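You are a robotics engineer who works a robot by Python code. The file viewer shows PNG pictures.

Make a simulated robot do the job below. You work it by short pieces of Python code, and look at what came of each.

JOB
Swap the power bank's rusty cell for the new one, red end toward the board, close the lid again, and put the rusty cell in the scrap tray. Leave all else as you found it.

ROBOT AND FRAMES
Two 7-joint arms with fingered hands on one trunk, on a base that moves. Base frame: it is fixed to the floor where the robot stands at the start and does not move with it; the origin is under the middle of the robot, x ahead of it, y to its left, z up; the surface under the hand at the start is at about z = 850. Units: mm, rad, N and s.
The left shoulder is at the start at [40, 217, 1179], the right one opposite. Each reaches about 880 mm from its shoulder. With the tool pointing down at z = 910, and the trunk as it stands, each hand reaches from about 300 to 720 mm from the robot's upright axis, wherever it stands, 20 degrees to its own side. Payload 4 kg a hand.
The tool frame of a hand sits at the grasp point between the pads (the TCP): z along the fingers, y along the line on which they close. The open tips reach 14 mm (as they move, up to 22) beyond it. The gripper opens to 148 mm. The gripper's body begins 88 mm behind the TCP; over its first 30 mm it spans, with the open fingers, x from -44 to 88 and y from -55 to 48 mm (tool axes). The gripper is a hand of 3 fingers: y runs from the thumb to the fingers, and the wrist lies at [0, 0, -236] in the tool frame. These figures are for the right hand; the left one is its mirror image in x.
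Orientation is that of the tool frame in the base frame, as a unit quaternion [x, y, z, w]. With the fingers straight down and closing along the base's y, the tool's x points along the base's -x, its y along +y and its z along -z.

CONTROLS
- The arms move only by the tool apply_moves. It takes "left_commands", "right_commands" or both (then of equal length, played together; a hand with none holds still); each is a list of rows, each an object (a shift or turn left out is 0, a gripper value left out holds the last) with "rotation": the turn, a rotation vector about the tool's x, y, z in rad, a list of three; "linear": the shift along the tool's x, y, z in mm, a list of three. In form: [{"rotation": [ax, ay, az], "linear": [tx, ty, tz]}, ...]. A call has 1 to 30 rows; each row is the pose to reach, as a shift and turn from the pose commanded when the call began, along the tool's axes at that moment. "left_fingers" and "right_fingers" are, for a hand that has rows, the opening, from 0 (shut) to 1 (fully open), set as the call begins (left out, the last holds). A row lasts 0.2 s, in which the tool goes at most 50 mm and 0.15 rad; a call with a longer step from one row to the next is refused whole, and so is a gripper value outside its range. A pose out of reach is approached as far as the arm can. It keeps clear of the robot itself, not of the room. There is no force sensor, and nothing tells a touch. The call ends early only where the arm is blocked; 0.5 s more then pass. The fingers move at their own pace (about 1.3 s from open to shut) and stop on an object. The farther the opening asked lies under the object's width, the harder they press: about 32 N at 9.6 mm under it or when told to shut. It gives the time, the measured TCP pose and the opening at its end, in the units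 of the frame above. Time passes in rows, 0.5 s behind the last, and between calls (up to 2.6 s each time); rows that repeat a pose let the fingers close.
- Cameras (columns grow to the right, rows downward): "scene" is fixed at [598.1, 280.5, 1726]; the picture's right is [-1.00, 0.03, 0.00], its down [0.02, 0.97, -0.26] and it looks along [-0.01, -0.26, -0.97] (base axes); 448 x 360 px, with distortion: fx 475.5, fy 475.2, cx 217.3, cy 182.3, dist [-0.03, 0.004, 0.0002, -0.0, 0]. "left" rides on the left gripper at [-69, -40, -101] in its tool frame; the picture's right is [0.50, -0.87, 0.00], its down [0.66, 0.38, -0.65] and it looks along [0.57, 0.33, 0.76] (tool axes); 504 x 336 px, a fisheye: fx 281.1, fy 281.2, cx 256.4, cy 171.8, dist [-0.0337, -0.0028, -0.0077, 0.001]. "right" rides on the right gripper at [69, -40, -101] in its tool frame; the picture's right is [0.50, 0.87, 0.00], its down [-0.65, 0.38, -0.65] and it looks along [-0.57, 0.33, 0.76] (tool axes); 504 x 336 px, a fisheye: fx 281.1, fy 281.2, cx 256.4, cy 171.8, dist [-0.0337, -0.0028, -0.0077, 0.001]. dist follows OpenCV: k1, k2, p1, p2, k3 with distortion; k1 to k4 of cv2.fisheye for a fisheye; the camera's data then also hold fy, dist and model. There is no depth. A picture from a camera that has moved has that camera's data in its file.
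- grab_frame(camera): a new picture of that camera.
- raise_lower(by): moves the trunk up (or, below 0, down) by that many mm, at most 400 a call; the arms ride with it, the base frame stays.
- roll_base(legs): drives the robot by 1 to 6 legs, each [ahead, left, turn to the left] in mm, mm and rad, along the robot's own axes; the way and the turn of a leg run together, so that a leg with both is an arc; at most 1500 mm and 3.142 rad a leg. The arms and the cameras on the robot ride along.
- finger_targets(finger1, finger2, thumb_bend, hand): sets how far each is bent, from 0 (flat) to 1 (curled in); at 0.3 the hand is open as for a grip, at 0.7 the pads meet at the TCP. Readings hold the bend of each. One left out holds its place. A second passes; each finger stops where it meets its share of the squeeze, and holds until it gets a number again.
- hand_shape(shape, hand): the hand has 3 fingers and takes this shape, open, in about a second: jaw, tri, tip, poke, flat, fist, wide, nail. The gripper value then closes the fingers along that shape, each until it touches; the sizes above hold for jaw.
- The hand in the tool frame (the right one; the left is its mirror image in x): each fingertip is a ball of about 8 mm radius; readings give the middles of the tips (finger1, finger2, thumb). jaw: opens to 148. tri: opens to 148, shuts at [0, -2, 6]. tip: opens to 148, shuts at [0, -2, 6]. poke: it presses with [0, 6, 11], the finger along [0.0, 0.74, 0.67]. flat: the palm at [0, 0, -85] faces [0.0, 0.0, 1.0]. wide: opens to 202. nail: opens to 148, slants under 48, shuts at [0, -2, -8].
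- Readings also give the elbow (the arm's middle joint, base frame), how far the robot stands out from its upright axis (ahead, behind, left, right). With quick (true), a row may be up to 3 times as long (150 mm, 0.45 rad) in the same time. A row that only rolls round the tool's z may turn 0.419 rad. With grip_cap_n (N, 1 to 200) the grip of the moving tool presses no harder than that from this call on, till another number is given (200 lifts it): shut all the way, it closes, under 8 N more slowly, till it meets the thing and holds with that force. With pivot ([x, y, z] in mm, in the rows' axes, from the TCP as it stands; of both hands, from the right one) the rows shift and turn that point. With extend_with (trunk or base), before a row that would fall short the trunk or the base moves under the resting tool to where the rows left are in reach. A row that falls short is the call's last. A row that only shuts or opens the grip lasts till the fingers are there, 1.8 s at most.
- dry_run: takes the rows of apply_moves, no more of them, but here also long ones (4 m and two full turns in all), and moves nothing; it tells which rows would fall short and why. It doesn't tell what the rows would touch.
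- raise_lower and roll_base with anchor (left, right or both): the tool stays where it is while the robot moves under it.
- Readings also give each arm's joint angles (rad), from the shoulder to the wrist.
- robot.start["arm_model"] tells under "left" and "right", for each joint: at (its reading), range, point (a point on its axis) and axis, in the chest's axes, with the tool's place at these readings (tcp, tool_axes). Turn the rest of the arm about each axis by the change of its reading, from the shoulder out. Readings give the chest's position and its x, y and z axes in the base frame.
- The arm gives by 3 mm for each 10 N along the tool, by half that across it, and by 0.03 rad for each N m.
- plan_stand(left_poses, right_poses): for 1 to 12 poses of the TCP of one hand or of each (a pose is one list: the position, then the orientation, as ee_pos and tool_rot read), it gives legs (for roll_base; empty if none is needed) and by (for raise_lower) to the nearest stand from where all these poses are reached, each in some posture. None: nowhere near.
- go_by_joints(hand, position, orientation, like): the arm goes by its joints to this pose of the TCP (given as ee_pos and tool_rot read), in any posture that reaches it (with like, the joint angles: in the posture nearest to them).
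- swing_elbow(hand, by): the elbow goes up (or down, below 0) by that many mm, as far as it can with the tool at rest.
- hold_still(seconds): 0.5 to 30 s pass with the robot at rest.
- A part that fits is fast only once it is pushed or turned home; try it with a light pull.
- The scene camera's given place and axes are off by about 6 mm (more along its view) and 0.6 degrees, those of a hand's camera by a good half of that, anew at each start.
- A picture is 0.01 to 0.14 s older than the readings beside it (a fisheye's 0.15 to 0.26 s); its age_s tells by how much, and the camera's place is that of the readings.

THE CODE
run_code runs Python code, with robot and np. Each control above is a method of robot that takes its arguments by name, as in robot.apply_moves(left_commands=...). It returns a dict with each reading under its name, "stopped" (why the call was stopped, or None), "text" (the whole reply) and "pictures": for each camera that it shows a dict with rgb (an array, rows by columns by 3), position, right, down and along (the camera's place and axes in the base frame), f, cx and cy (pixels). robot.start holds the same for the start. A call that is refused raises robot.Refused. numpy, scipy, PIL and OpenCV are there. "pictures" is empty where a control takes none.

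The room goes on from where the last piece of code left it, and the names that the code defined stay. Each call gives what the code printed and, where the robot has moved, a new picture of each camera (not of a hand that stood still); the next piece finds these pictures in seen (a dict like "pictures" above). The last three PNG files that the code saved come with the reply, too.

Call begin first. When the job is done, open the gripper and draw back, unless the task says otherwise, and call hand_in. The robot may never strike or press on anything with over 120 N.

Request:
begin()

```text
The code runs in /workdir/runs/start0.
time_s: 0.0
left_ee_pos: [529.4, 358.8, 1002.4]
left_tool_rot: [0.001, 1.0, -0.001, -0.001]
left_grip_width: 147.8
left_shape: jaw
left_bend: [0.3, 0.3, 0.3]
left_fingertips: [[-70.3, 41.4, 6.4], [71.2, 41.1, 6.6], [-0.4, -82.1, 6.4]]
left_joint angles: [1.679, 0.93, -1.539, 1.536, -2.22, 2.084, -1.669]
left_elbow: [280.0, 492.1, 1206.3]
right_ee_pos: [381.1, -35.6, 1076.6]
right_tool_rot: [0.0, 1.0, -0.001, -0.001]
right_grip_width: 147.7
right_shape: jaw
right_bend: [0.3, 0.3, 0.3]
right_fingertips: [[71.0, 41.5, 5.9], [-70.7, 40.8, 5.6], [-0.3, -82.4, 5.5]]
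right_joint angles: [1.733, 0.332, -1.297, 2.005, -2.103, 2.255, 2.485]
right_elbow: [389.6, -310.1, 1244.6]
trunk travel left (down, up): [-350.0, 156.0]
robot x, y, heading: [2.6, -2.4, 0.001]
stands out: [624.0, 276.0, 561.0, 370.0]
chest position: [5.3, 1.8, 1178.2]
chest axes: [[1.0, 0.0, -0.0046], [0.0, 1.0, -0.0013], [0.0046, 0.0013, 1.0]]
at 0 s; pictures: scene, right, left
```

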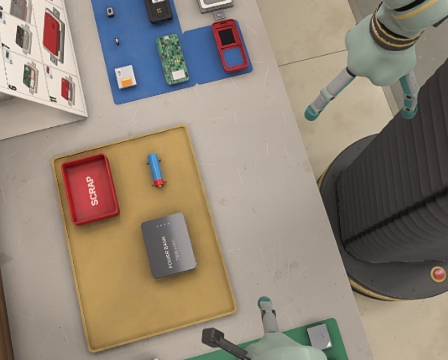

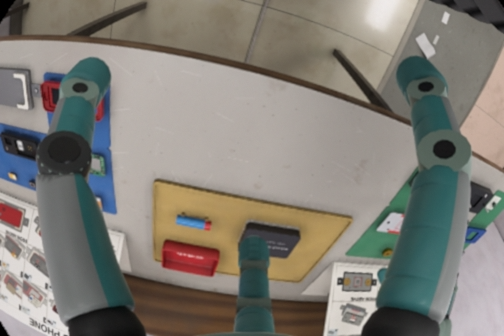

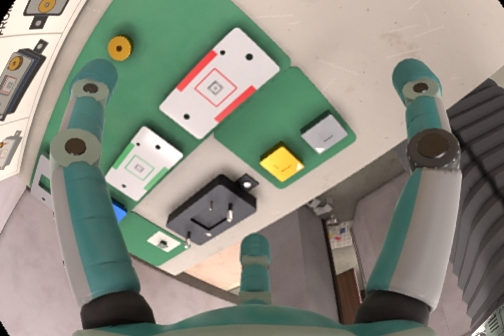

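```python
import cv2, json
from PIL import Image
print(robot.start.keys())
for k,v in robot.start.items():
    if k not in('pictures','text'): print(k, v)
for c,p in robot.start['pictures'].items():
    print(c,{k:v for k,v in p.items() if k!='rgb'})
p=robot.start['pictures']['scene']
im=Image.fromarray(p['rgb']).crop((30,110,260,360)).resize((1150,1250),Image.LANCZOS); im.save('a.png')
p=robot.start['pictures']['right']
im=Image.fromarray(p['rgb']).crop((130,160,380,300)).resize((1250,700),Image.LANCZOS); im.save('b.png')
```

```text
dict_keys(['stopped', 'text', 'time_s', 'left_ee_pos', 'left_tool_rot', 'left_grip_width', 'left_shape', 'left_bend', 'left_fingertips', 'left_joint angles', 'left_elbow', 'right_ee_pos', 'right_tool_rot', 'right_grip_width', 'right_shape', 'right_bend', 'right_fingertips', 'right_joint angles', 'right_elbow', 'trunk travel left (down, up)', 'robot x, y, heading', 'stands out', 'chest position', 'chest axes', 'pictures', 'arm_model'])
stopped None
time_s 0.0
left_ee_pos [529.4, 358.8, 1002.4]
left_tool_rot [0.001, 1.0, -0.001, -0.001]
left_grip_width 147.8
left_shape jaw
left_bend [0.3, 0.3, 0.3]
left_fingertips [[-70.3, 41.4, 6.4], [71.2, 41.1, 6.6], [-0.4, -82.1, 6.4]]
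left_joint angles [1.679, 0.93, -1.539, 1.536, -2.22, 2.084, -1.669]
left_elbow [280.0, 492.1, 1206.3]
right_ee_pos [381.1, -35.6, 1076.6]
right_tool_rot [0.0, 1.0, -0.001, -0.001]
right_grip_width 147.7
right_shape jaw
right_bend [0.3, 0.3, 0.3]
right_fingertips [[71.0, 41.5, 5.9], [-70.7, 40.8, 5.6], [-0.3, -82.4, 5.5]]
right_joint angles [1.733, 0.332, -1.297, 2.005, -2.103, 2.255, 2.485]
right_elbow [389.6, -310.1, 1244.6]
trunk travel left (down, up) [-350.0, 156.0]
robot x, y, heading [2.6, -2.4, 0.001]
stands out [624.0, 276.0, 561.0, 370.0]
chest position [5.3, 1.8, 1178.2]
chest axes [[1.0, 0.0, -0.0046], [0.0, 1.0, -0.0013], [0.0046, 0.0013, 1.0]]
arm_model {'left': {'at': [1.67918, 0.93026, -1.53921, 1.53554, -2.21988, 2.08322, -1.66836], 'range': [[-1.15192, 2.96706], [-0.40143, 2.56563], [-2.56563, 2.56563], [0.03491, 2.51327], [-2.86234, 2.86234], [-2.86234, 2.86234], [-3.00197, 3.00197]], 'point': [[34.6, 144.9, 1.2], [34.6, 215.0, 1.3], [99.6, 302.9, 8.8], [275.2, 489.9, 29.9], [364.5, 464.0, 42.8], [518.1, 356.6, 66.1], [518.6, 356.7, 11.1]], 'axis': [[0.0, -1.0, -0.0013], [-0.1127, -0.0013, 0.9936], [-0.5938, -0.8017, -0.0684], [0.1378, -0.0176, -0.9903], [-0.8132, 0.5688, -0.1233], [-0.0888, 0.861, 0.5008], [-0.0083, -0.0016, 1.0]], 'slides': [False, False, False, False, False, False, False], 'tcp': [520.1, 357.0, -169.6], 'tool_axes': [[-1.0, -0.0002, -0.0083], [-0.0002, 1.0, 0.0016], [0.0083, 0.0016, -1.0]]}, 'right': {'at': [1.73241, 0.33144, -1.29661, 2.00521, -2.10347, 2.25531, 2.48552], 'range': [[-1.15192, 2.96706], [-0.40143, 2.56563], [-2.56563, 2.56563], [0.03491, 2.51327], [-2.86234, 2.86234], [-2.86234, 2.86234], [-3.00197, 3.00197]], 'point': [[34.6, -147.9, 0.8], [34.6, -218.1, 0.7], [136.7, -253.8, 17.8], [383.1, -309.6, 67.3], [398.3, -221.5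, 95.6], [369.4, -39.7, 138.0], [369.8, -39.6, 83.0]], 'axis': [[0.0, -1.0, -0.0013], [0.1655, 0.0013, -0.9862], [0.9326, -0.3256, 0.1561], [-0.2462, -0.2572, 0.9345], [-0.1529, 0.9624, 0.2246], [-0.6822, 0.5291, -0.5047], [0.0081, 0.0019, -1.0]], 'slides': [False, False, False, False, False, False, False], 'tcp': [371.3, -39.2, -97.7], 'tool_axes': [[-1.0, 0.0, -0.0081], [-0.0001, 1.0, 0.0019], [0.0081, 0.0019, -1.0]]}}
scene {'position': array([ 598.1,  280.5, 1726. ]), 'right': array([-0.9997,  0.0256,  0.    ]), 'down': array([ 0.0247,  0.9656, -0.2587]), 'along': array([-0.0066, -0.2586, -0.966 ]), 'f': 475.5, 'cx': 217.3, 'cy': 182.3, 'fy': 475.2, 'dist': array([-0.03  ,  0.004 ,  0.0002, -0.    ,  0.    ]), 'model': 'radial', 'age_s': 0.104}
right {'position': array([ 312.3,  -75.4, 1176.8]), 'right': array([-0.4989,  0.8667, -0.0011]), 'down': array([0.6557, 0.3782, 0.6535]), 'along': array([ 0.5667,  0.3253, -0.7569]), 'f': 281.1, 'cx': 256.4, 'cy': 171.8, 'fy': 281.2, 'dist': array([-0.0337, -0.0028, -0.0077,  0.001 ]), 'model': 'fisheye', 'age_s': 0.207}
left {'position': array([ 599. ,  319.8, 1101.8]), 'right': array([-0.4999, -0.866 ,  0.0025]), 'down': array([-0.6542,  0.3794,  0.6543]), 'along': array([-0.5677,  0.3254, -0.7562]), 'f': 281.1, 'cx': 256.4, 'cy': 171.8, 'fy': 281.2, 'dist': array([-0.0337, -0.0028, -0.0077,  0.001 ]), 'model': 'fisheye', 'age_s': 0.204}
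at 0 s; pictures: a.png, b.png
```

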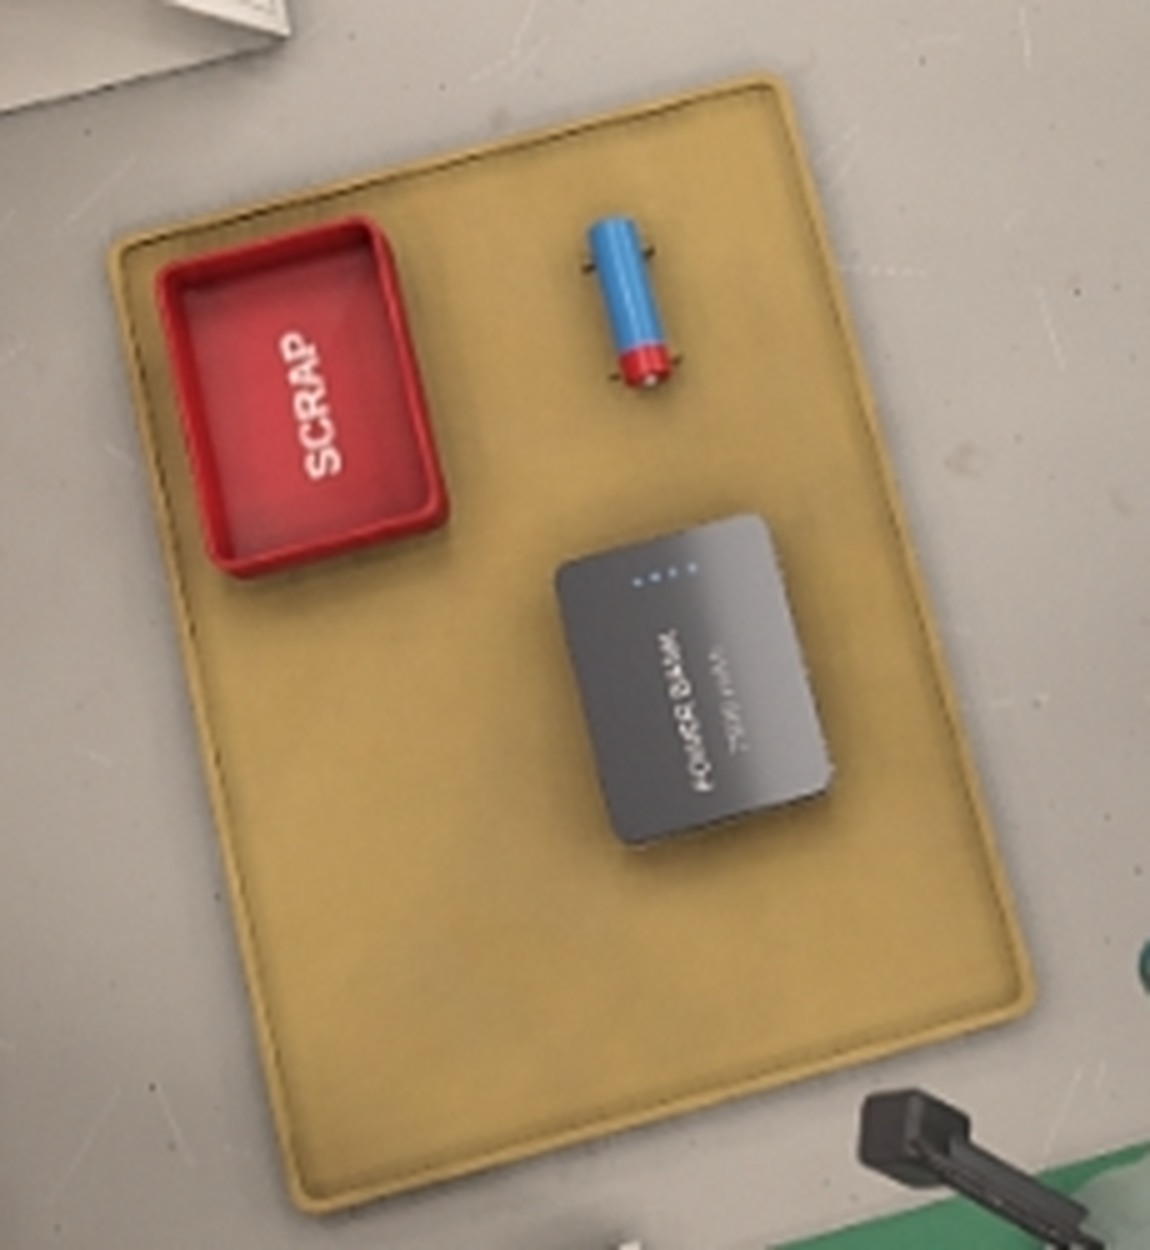

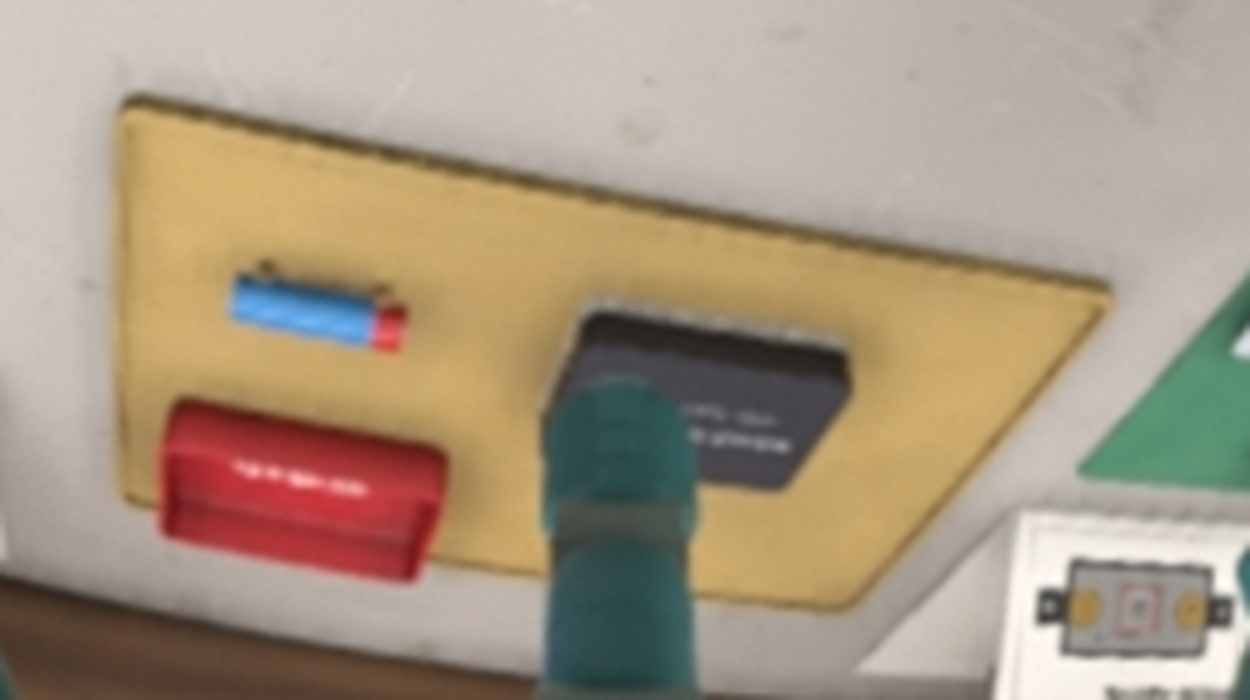

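```python
from scipy.spatial.transform import Rotation as Rot
from scipy.optimize import least_squares
from PIL import ImageDraw
np.set_printoptions(precision=2,suppress=True,linewidth=150)
def KD(p):
    return np.array([[p['f'],0,p['cx']],[0,p['fy'],p['cy']],[0,0,1.]]),np.array(p['dist'],float)
def camR(p): return np.array([p['right'],p['down'],p['along']],float).T
def ray(p,uv):
    K,D=KD(p); uv=np.array(uv,float).reshape(-1,1,2)
    if p['model']=='fisheye': n=cv2.fisheye.undistortPoints(uv,K,D)
    else: n=cv2.undistortPoints(uv,K,D)
    n=n.reshape(-1,2); d=np.c_[n,np.ones(len(n))]@camR(p).T
    return d/np.linalg.norm(d,axis=1,keepdims=True)
def onz(p,uv,z):
    d=ray(p,uv); o=np.array(p['position'],float)
    r=o+d*((z-o[2])/d[:,2])[:,None]
    return r[0] if len(r)==1 else r
def proj(p,P):
    K,D=KD(p); P=np.array(P,float).reshape(-1,3)
    c=(P-p['position'])@camR(p)
    if p['model']=='fisheye':
        r=np.hypot(c[:,0],c[:,1]); th=np.arctan2(r,c[:,2])
        td=th*(1+D[0]*th**2+D[1]*th**4+D[2]*th**6+D[3]*th**8)
        s=td/np.maximum(r,1e-9); x=c[:,0]*s; y=c[:,1]*s
    else:
        x=c[:,0]/c[:,2]; y=c[:,1]/c[:,2]; r2=x*x+y*y
        k=1+D[0]*r2+D[1]*r2**2+D[4]*r2**3
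        x,y=x*k+2*D[2]*x*y+D[3]*(r2+2*x*x), y*k+D[2]*(r2+2*y*y)+2*D[3]*x*y
    return np.c_[K[0,0]*x+K[0,2],K[1,1]*y+K[1,2]]
def tri(obs):
    A=np.zeros((3,3));b=np.zeros(3)
    for p,uv in obs:
        d=ray(p,uv)[0]; M=np.eye(3)-np.outer(d,d); A+=M; b+=M@p['position']
    X=np.linalg.solve(A,b)
    return X,[np.round(proj(p,X)[0]-uv,1).tolist() for p,uv in obs]
def crop(p,box,s,name,grid=True):
    im=Image.fromarray(p['rgb']).crop(box).resize(((box[2]-box[0])*s,(box[3]-box[1])*s),Image.BICUBIC)
    if grid:
        d=ImageDraw.Draw(im)
        for x in range((box[0]+9)//10*10,box[2],10):
            X=(x-box[0]+.5)*s; d.line([X,0,X,8],fill=(255,255,0)); 
            if x%20==0: d.text((X+2,8),str(x),fill=(255,255,0))
        for y in range((box[1]+9)//10*10,box[3],10):
            Y=(y-box[1]+.5)*s; d.line([0,Y,8,Y],fill=(255,255,0)); 
            if y%20==0: d.text((10,Y-5),str(y),fill=(255,255,0))
    im.save(name); return im
S0=robot.start['pictures']['scene']; R0=robot.start['pictures']['right']
def sa(x,y): return (30+x/5-.5,110+y/5-.5)
def sb(x,y): return (130+x/5-.5,160+y/5-.5)
for n,a,b in [('mat1',(775,72),(122,97)),('mat2',(1035,1012),(1115,290)),('mat3',(305,1217),(852,610)),('mat4',(108,243),(122,502)),('lid1',(762,512),(585,340)),('lid2',(835,790),(853,375)),('lid3',(625,850),(787,495)),('cellR',(648,375),(405,328)),('cellB',(610,225),(232,298))]:
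    print(n,*tri([(S0,sa(*a)),(R0,sb(*b))]))
for a in [(762,512),(835,790),(625,850),(552,567)]: print(onz(S0,sa(*a),878))
```

```text
mat1 [653.63 -74.26 851.58] [[0.0, 0.1], [-0.1, 0.0]]
mat2 [565.5  284.71 847.6 ] [[-0.9, -0.6], [1.0, -0.3]]
mat3 [822.61 348.33 850.11] [[-0.5, -0.6], [0.5, -0.1]]
mat4 [911.64  -9.42 854.87] [[-0.0, -0.0], [0.0, 0.0]]
lid1 [659.16 105.38 873.01] [[-0.5, -0.6], [0.8, -0.2]]
lid2 [634.77 205.81 868.  ] [[-0.8, -0.8], [1.1, -0.3]]
lid3 [708.3  225.76 875.19] [[-0.6, -0.7], [0.8, -0.2]]
cellR [701.4   51.12 861.85] [[0.1, 0.3], [-0.3, 0.1]]
cellB [716.89  -9.68 863.41] [[-0.3, -0.5], [0.6, -0.1]]
[658.01 107.51 878.  ]
[632.95 208.1  878.  ]
[706.88 227.11 878.  ]
[734.04 125.86 878.  ]
at 0 s; pictures: none, as the robot has not moved
```

```python
im=Image.fromarray(S0['rgb']).resize((448*3,360*3),Image.LANCZOS); im.save('a.png')
e=onz(S0,[(256,2),(290,110),(318,190),(378,358)],850); print(e)
d=e[-1]-e[0]; d/=np.linalg.norm(d); n=np.array([d[1],-d[0],0]); print(d,n,e@n, np.arctan2(n[1],n[0]))
for z in (200,300,400): print(z,onz(S0,[(319,190),(337,200),(355,260)],z))
print(onz(S0,[(62,163),(104,153),(119,213),(74,225)],875))
```

```text
[[ 499.37 -350.31  850.  ]
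 [ 443.59  -99.38  850.  ]
 [ 401.09   66.05  850.  ]
 [ 319.62  370.95  850.  ]]
[-0.24  0.97  0.  ] [0.97 0.24 0.  ] [399.83 406.39 405.15 399.83] 0.24424967918349044
200 [[251.58 -92.99 200.  ]
 [194.85 -57.53 200.  ]
 [154.74 140.09 200.  ]]
300 [[274.29 -68.52 300.  ]
 [221.27 -35.38 300.  ]
 [183.79 149.29 300.  ]]
400 [[297.   -44.04 400.  ]
 [247.7  -13.23 400.  ]
 [212.85 158.49 400.  ]]
[[883.08   7.64 875.  ]
 [804.59 -10.06 875.  ]
 [772.98 106.06 875.  ]
 [854.25 126.23 875.  ]]
at 0 s; pictures: a.png
```

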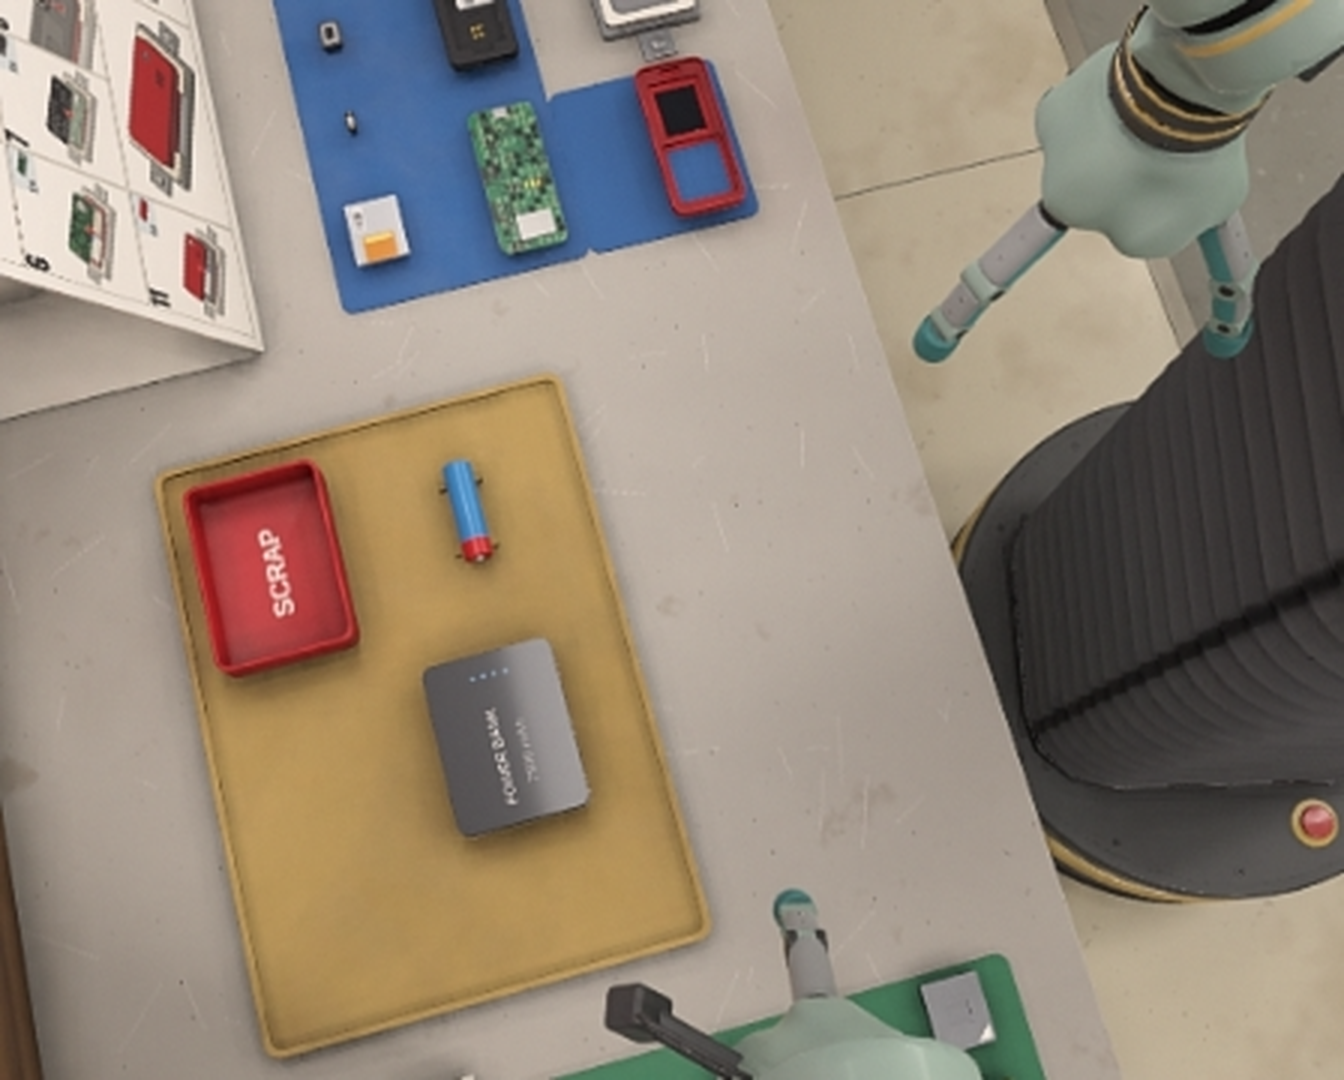

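```python
print(onz(R0,[(335,50),(385,108),(145,5),(70,35),(20,8),(0,20)],0))
Image.fromarray(R0['rgb']).resize((504*3,336*3),Image.LANCZOS).save('a.png')
Image.fromarray(robot.start['pictures']['left']['rgb']).resize((504*3,336*3),Image.LANCZOS).save('b.png')
```

```text
[[  417.49   377.57     0.  ]
 [  501.77   779.79     0.  ]
 [  623.4   -439.46     0.  ]
 [  887.53  -782.79     0.  ]
 [  827.09 -1221.3      0.  ]
 [  932.41 -1412.37     0.  ]]
at 0 s; pictures: a.png, b.png
```

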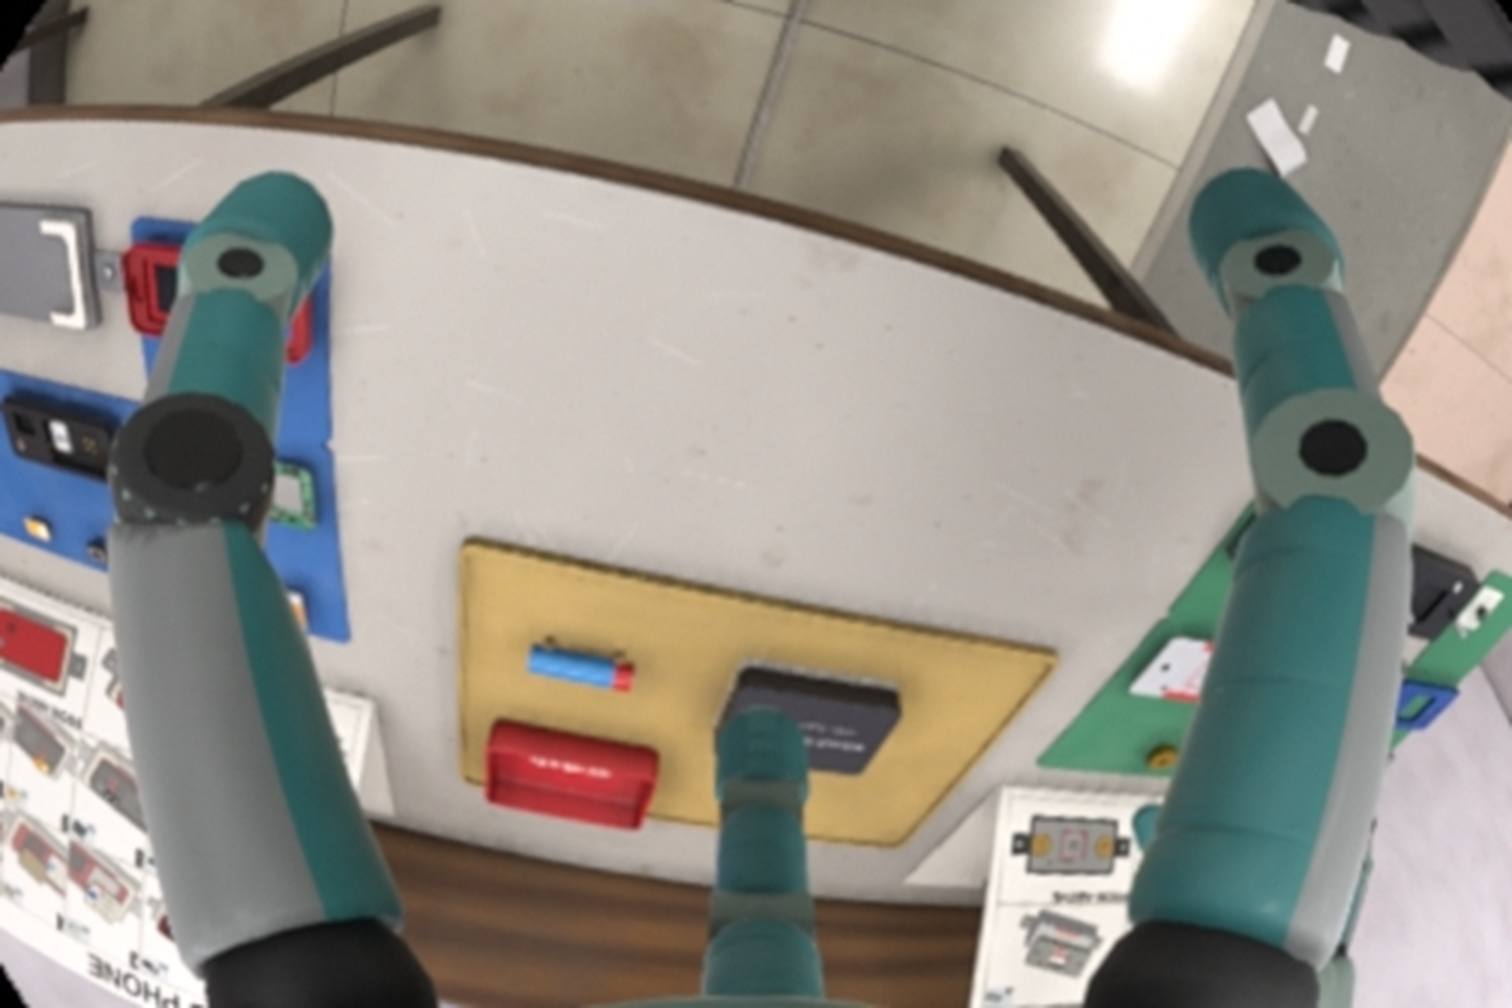

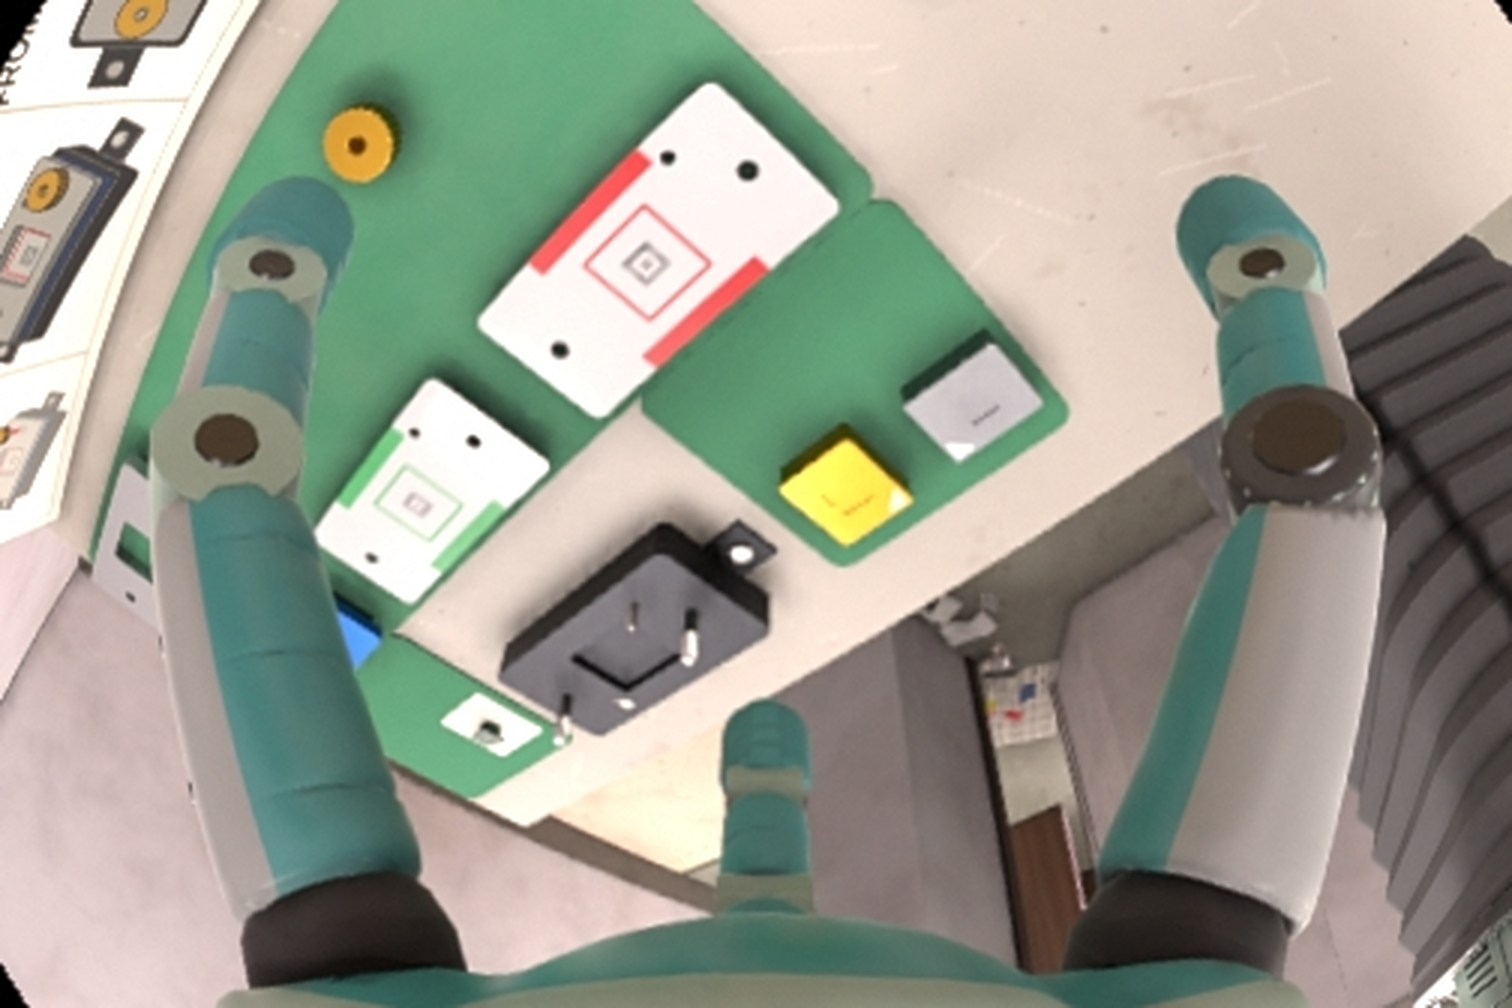

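```python
st=dict(robot.start)
def upd(r):
    for k,v in r.items():
        if k not in('pictures','text'): st[k]=v
    if r.get('stopped'): print('STOPPED:',r['stopped'])
    return r
def pose(h): return np.array(st[h+'_ee_pos'],float),Rot.from_quat(st[h+'_tool_rot'])
def rows_to(h,P,R=None,step=40,rstep=0.12,n=None,hold=0):
    p0,R0_=pose(h)
    dl=R0_.inv().apply(np.array(P,float)-p0); rv=np.zeros(3) if R is None else (R0_.inv()*R).as_rotvec()
    if n is None: n=max(1,int(np.ceil(max(np.linalg.norm(dl)/step,np.linalg.norm(rv)/rstep))))
    rows=[{'linear':(dl*(i/n)).tolist(),'rotation':(rv*(i/n)).tolist()} for i in range(1,n+1)]
    return rows+[rows[-1]]*hold
def show(h):
    p,R=pose(h); print(h,'t',st['time_s'],'pos',p,'W',toW(p),'z',R.apply([0,0,1]).round(3).tolist(),'y',R.apply([0,1,0]).round(3).tolist(),'w',st[h+'_grip_width'])
def go(h,P,R=None,step=40,rstep=0.12,quiet=False,**kw):
    rows=rows_to(h,P,R,step,rstep)
    assert len(rows)<=30,len(rows)
    r=upd(robot.apply_moves(**{h+'_commands':rows},**kw))
    if not quiet: show(h)
    return r
def rel(h,d,step=40,rv=(0,0,0),quiet=False,**kw):
    p0,R0_=pose(h)
    return go(h,p0+np.array(d,float),Rot.from_rotvec(rv)*R0_,step=step,quiet=quiet,**kw)
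TH=0.245
RW=Rot.from_rotvec([0,0,TH])
def toW(p): return RW.inv().apply(p)
def W(*p): return RW.apply(np.array(p if len(p)==3 else p[0],float))
DOWN=Rot.from_quat([0,1,0,0])
def down(yaw): return Rot.from_rotvec([0,0,TH+yaw])*DOWN
rel('left',[-110,0,80])
r=upd(robot.roll_base(legs=[[0,0,TH],[130,0,0]]))
print(r['text'])
```

```text
left t 1.6 pos [ 420.2  360.7 1081.8] W [ 495.14  248.01 1081.8 ] z [-0.002, -0.002, -1.0] y [0.002, 1.0, -0.002] w 147.8
time_s: 4.4
left_ee_pos: [447.1, 484.0, 1081.2]
left_tool_rot: [-0.122, 0.992, -0.001, -0.002]
left_grip_width: 147.8
left_shape: jaw
left_bend: [0.3, 0.3, 0.3]
left_fingertips: [[-70.3, 41.4, 6.4], [71.2, 41.1, 6.6], [-0.4, -82.1, 6.4]]
left_joint angles: [1.901, 1.129, -1.532, 1.913, -2.176, 2.325, -1.609]
left_elbow: [203.1, 600.2, 1241.1]
right_ee_pos: [507.5, 90.2, 1074.9]
right_tool_rot: [-0.123, 0.992, -0.001, -0.001]
right_grip_width: 147.7
right_shape: jaw
right_bend: [0.3, 0.3, 0.3]
right_fingertips: [[71.0, 41.5, 5.9], [-70.7, 40.8, 5.6], [-0.3, -82.4, 5.5]]
right_joint angles: [1.731, 0.332, -1.3, 2.0, -2.103, 2.255, 2.48]
right_elbow: [577.4, -172.2, 1241.0]
trunk travel left (down, up): [-350.0, 156.0]
robot x, y, heading: [122.6, 34.3, 0.245]
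stands out: [517.0, 276.0, 605.0, 370.0]
chest position: [131.7, 33.8, 1178.5]
chest axes: [[0.9698, 0.2437, -0.0056], [-0.2438, 0.9698, -0.0014], [0.0051, 0.0027, 1.0]]
at 4 s; pictures: scene, right, left
```

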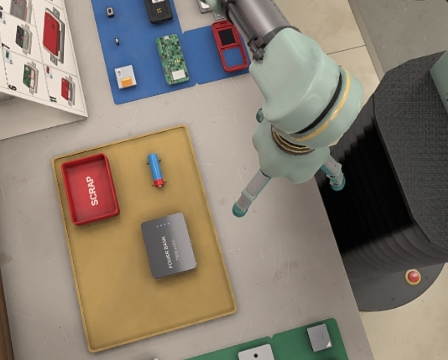

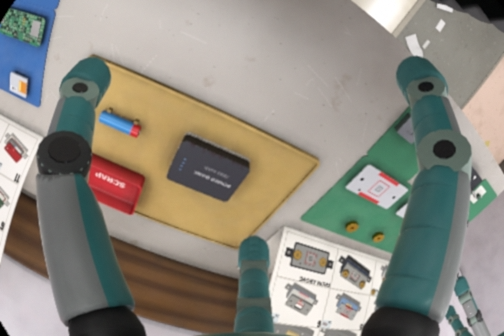

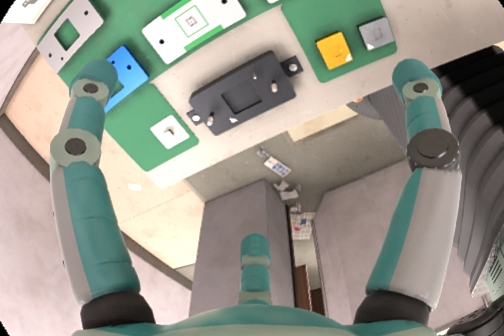

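```python
views=[]
def snap(c):
    r=robot.grab_frame(camera=c); p=r['pictures'][c]; return p
views.append(seen['right'])
go('right',W(640,-20,930),down(0))
p=snap('right'); views.append(p)
crop(p,(120,60,400,300),5,'a.png')
```

```text
right t 6.7 pos [622.5 135.1 929.8] W [636.68 -19.93 929.8 ] z [-0.002, -0.002, -1.0] y [-0.244, 0.97, -0.002] w 147.7
at 7 s; pictures: scene, right, a.png
```

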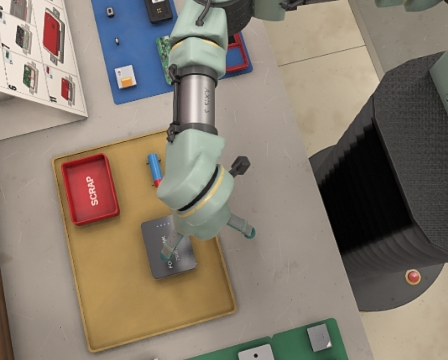

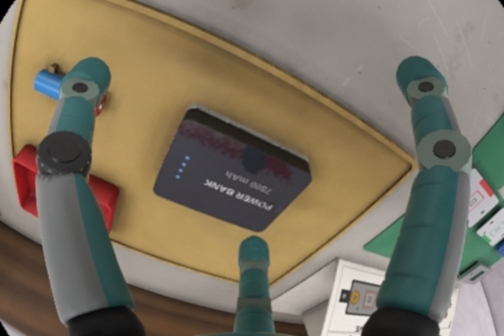

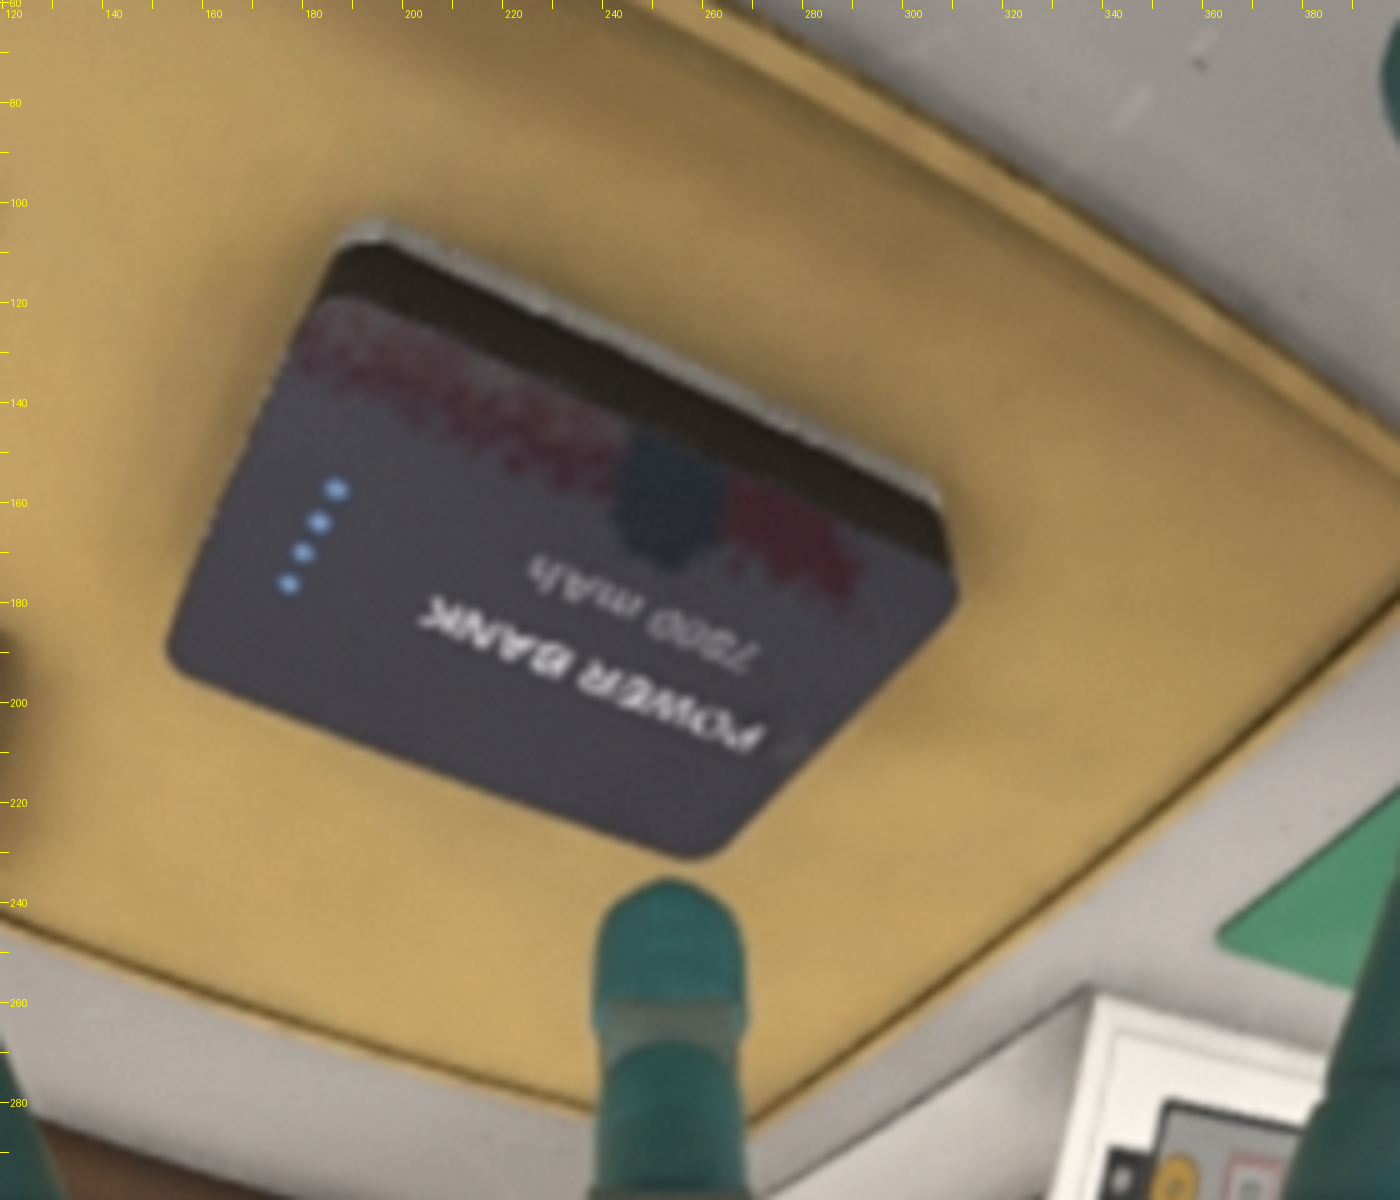

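```python
def tilt(R,axisW,a): return Rot.from_rotvec(W(axisW)*a)*R
Rt=tilt(down(0),(0,1,0),-0.7)
print(Rt.apply([0,0,1]))
go('right',W(655,0,935),Rt)
p=snap('right'); views.append(p)
print(proj(p,W(703,-4,865)))
u,v=proj(p,W(703,-4,865))[0].astype(int)
crop(p,(max(0,u-130),max(0,v-90),u+130,v+90),5,'a.png')
```

```text
[ 0.62  0.16 -0.76]
right t 8.5 pos [635.2 157.3 936. ] W [654.39  -1.47 936.  ] z [0.629, 0.16, -0.761] y [-0.243, 0.97, 0.004] w 147.7
[[258.39  72.61]]
at 9 s; pictures: scene, right, a.png
```

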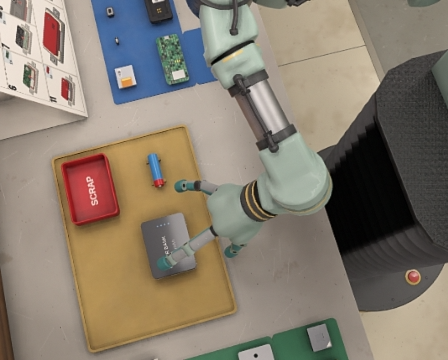

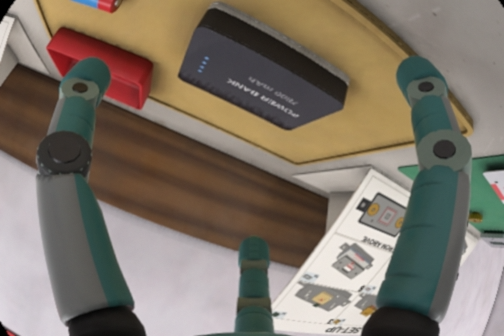

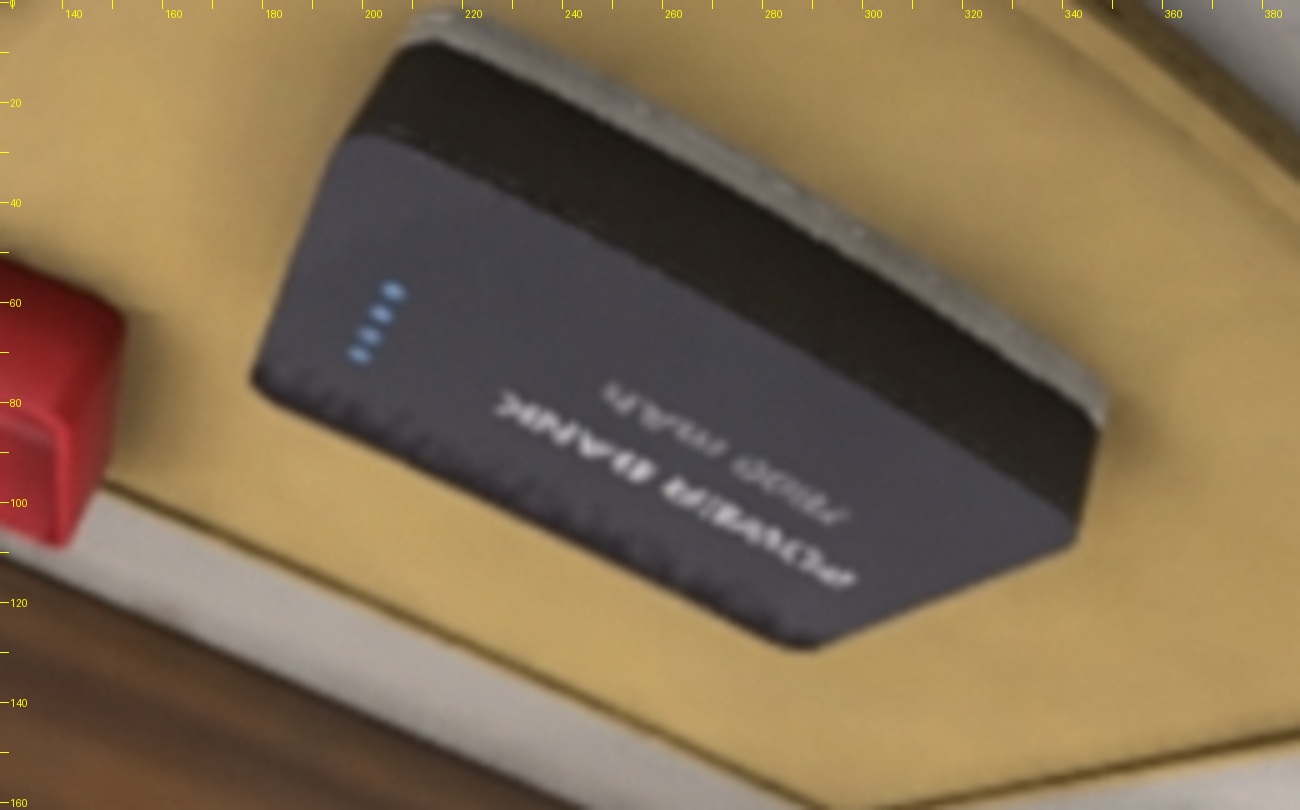

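```python
print(st['right_joint angles'])
go('right',W(670,-10,960),down(0)); views.append(snap('right')); print(st['right_joint angles'])
for yaw in (0.9,-0.9):
    r=robot.dry_run(right_commands=rows_to('right',W(690,-30,950),down(yaw)))
    print(yaw,r['text'])
```

```text
[1.651, 0.22, -1.892, 2.035, -2.887, 1.798, 2.965]
right t 10.2 pos [653.9 153.2 962.1] W [671.53  -9.98 962.1 ] z [-0.01, -0.003, -1.0] y [-0.238, 0.971, -0.001] w 147.7
[1.676, 0.19, -1.693, 1.375, -2.009, 1.801, 2.185]
0.9 every row is in reach
right fingertips at the last pose, as now bent (base frame): [[609.0, 90.0, 943.0], [668.0, 220.0, 944.0], [750.0, 104.0, 944.0]]
-0.9 every row is in reach
right fingertips at the last pose, as now bent (base frame): [[644.0, 214.0, 944.0], [757.0, 127.0, 944.0], [626.0, 73.0, 943.0]]
at 10 s; pictures: scene, right
```

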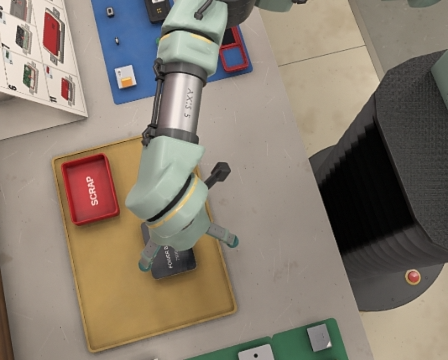

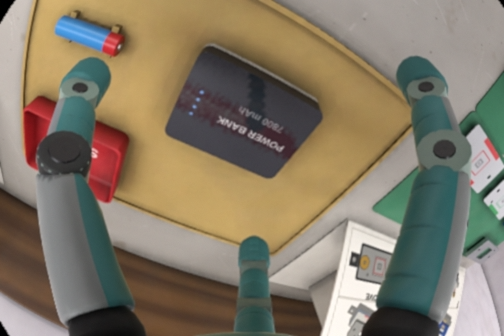

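```python
def vcrop(p,P,name,hw=110,hh=85,s=5):
    u,v=proj(p,P)[0].astype(int); return crop(p,(u-hw,v-hh,u+hw,v+hh),s,name)
C=W(703,-4,868)
go('right',W(690,-70,925),down(0.9)); p=snap('right'); views.append(p); vcrop(p,C,'a.png'); print(st['right_joint angles'])
go('right',W(700,-20,930),down(0.9)); p=snap('right'); views.append(p)
go('right',W(690,-20,930),down(0.0)); p=snap('right'); views.append(p)
go('right',W(680,0,930),down(-0.7)); p=snap('right'); views.append(p); vcrop(p,C,'b.png'); print(st['right_joint angles'])
```

```text
right t 12.3 pos [687.   98.  923.5] W [690.25 -71.56 923.5 ] z [0.004, -0.002, -1.0] y [-0.912, 0.411, -0.004] w 147.7
[1.667, 0.304, -1.81, 1.396, -1.944, 1.649, 1.243]
right t 13.3 pos [685.2 151.7 932.6] W [701.53 -19.03 932.6 ] z [0.004, -0.002, -1.0] y [-0.912, 0.411, -0.004] w 147.7
right t 15.4 pos [673.3 147.4 927.8] W [688.95 -20.31 927.8 ] z [-0.006, 0.003, -1.0] y [-0.238, 0.971, 0.005] w 147.7
right t 17.4 pos [657.8 166.  931.2] W [678.42   1.49 931.2 ] z [0.001, 0.006, -1.0] y [0.44, 0.898, 0.006] w 147.7
[1.583, 0.161, -1.641, 1.325, -2.114, 1.81, 2.868]
at 17 s; pictures: scene, right, a.png, b.png
```

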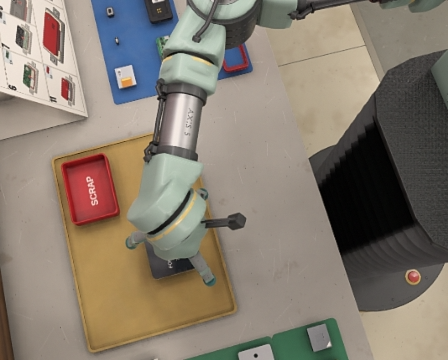

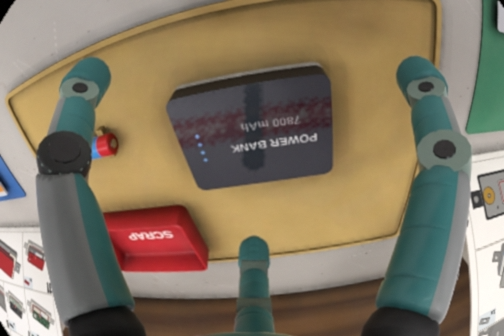

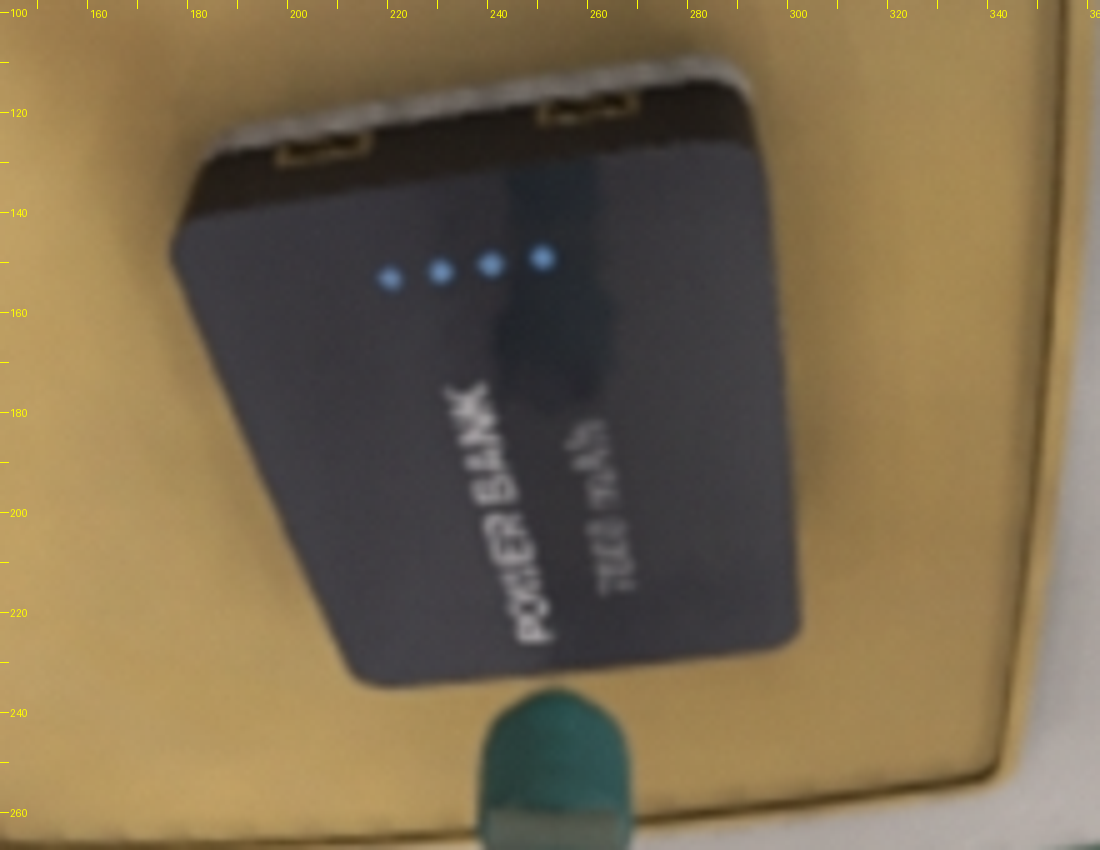

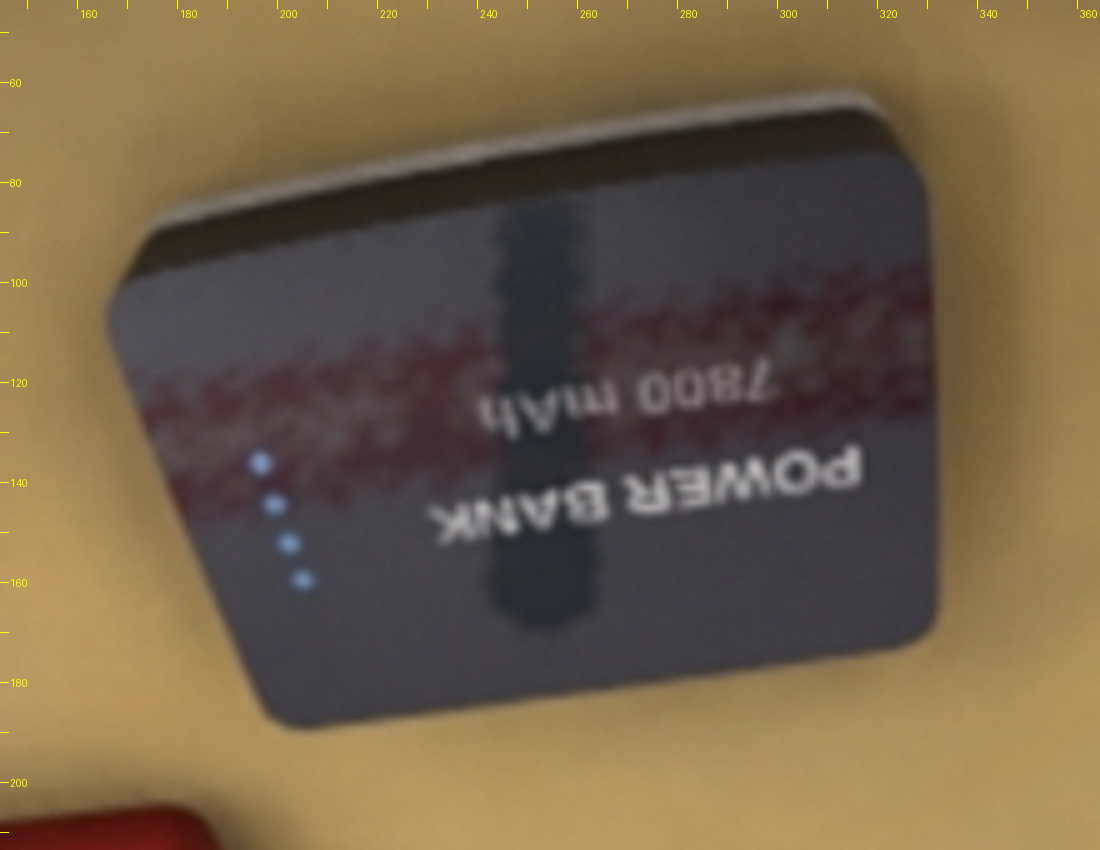

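```python
go('right',W(700,-10,940),down(0.6),rstep=0.14)
go('right',W(715,-20,935),down(1.8),rstep=0.14); p=snap('right'); views.append(p); print(st['right_joint angles'])
go('right',W(745,0,930),down(2.7),rstep=0.14); p=snap('right'); views.append(p); vcrop(p,C,'a.png'); print(st['right_joint angles'])
go('right',W(715,40,935),down(3.7),rstep=0.14); p=snap('right'); views.append(p); vcrop(p,C,'b.png'); print(st['right_joint angles'])
```

```text
right t 19.8 pos [681.4 160.5 940.5] W [699.98  -9.57 940.5 ] z [-0.001, -0.007, -1.0] y [-0.75, 0.662, -0.004] w 147.7
right t 22.3 pos [699.1 153.8 934.5] W [715.53 -20.36 934.5 ] z [0.001, 0.002, -1.0] y [-0.89, -0.455, -0.002] w 147.7
[1.698, 0.131, -1.868, 1.157, -1.827, 1.627, 0.271]
right t 25.0 pos [722.8 180.5 931.1] W [745.    -0.21 931.1 ] z [0.008, -0.001, -1.0] y [-0.197, -0.98, -0.001] w 147.7
[1.684, -0.002, -1.929, 0.892, -1.749, 1.63, -0.77]
right t 27.1 pos [682.7 211.4 936.3] W [713.59  39.49 936.3 ] z [-0.006, -0.002, -1.0] y [0.724, -0.689, -0.002] w 147.7
[1.717, -0.049, -1.943, 0.981, -1.709, 1.606, -1.648]
at 27 s; pictures: scene, right, a.png, b.png
```

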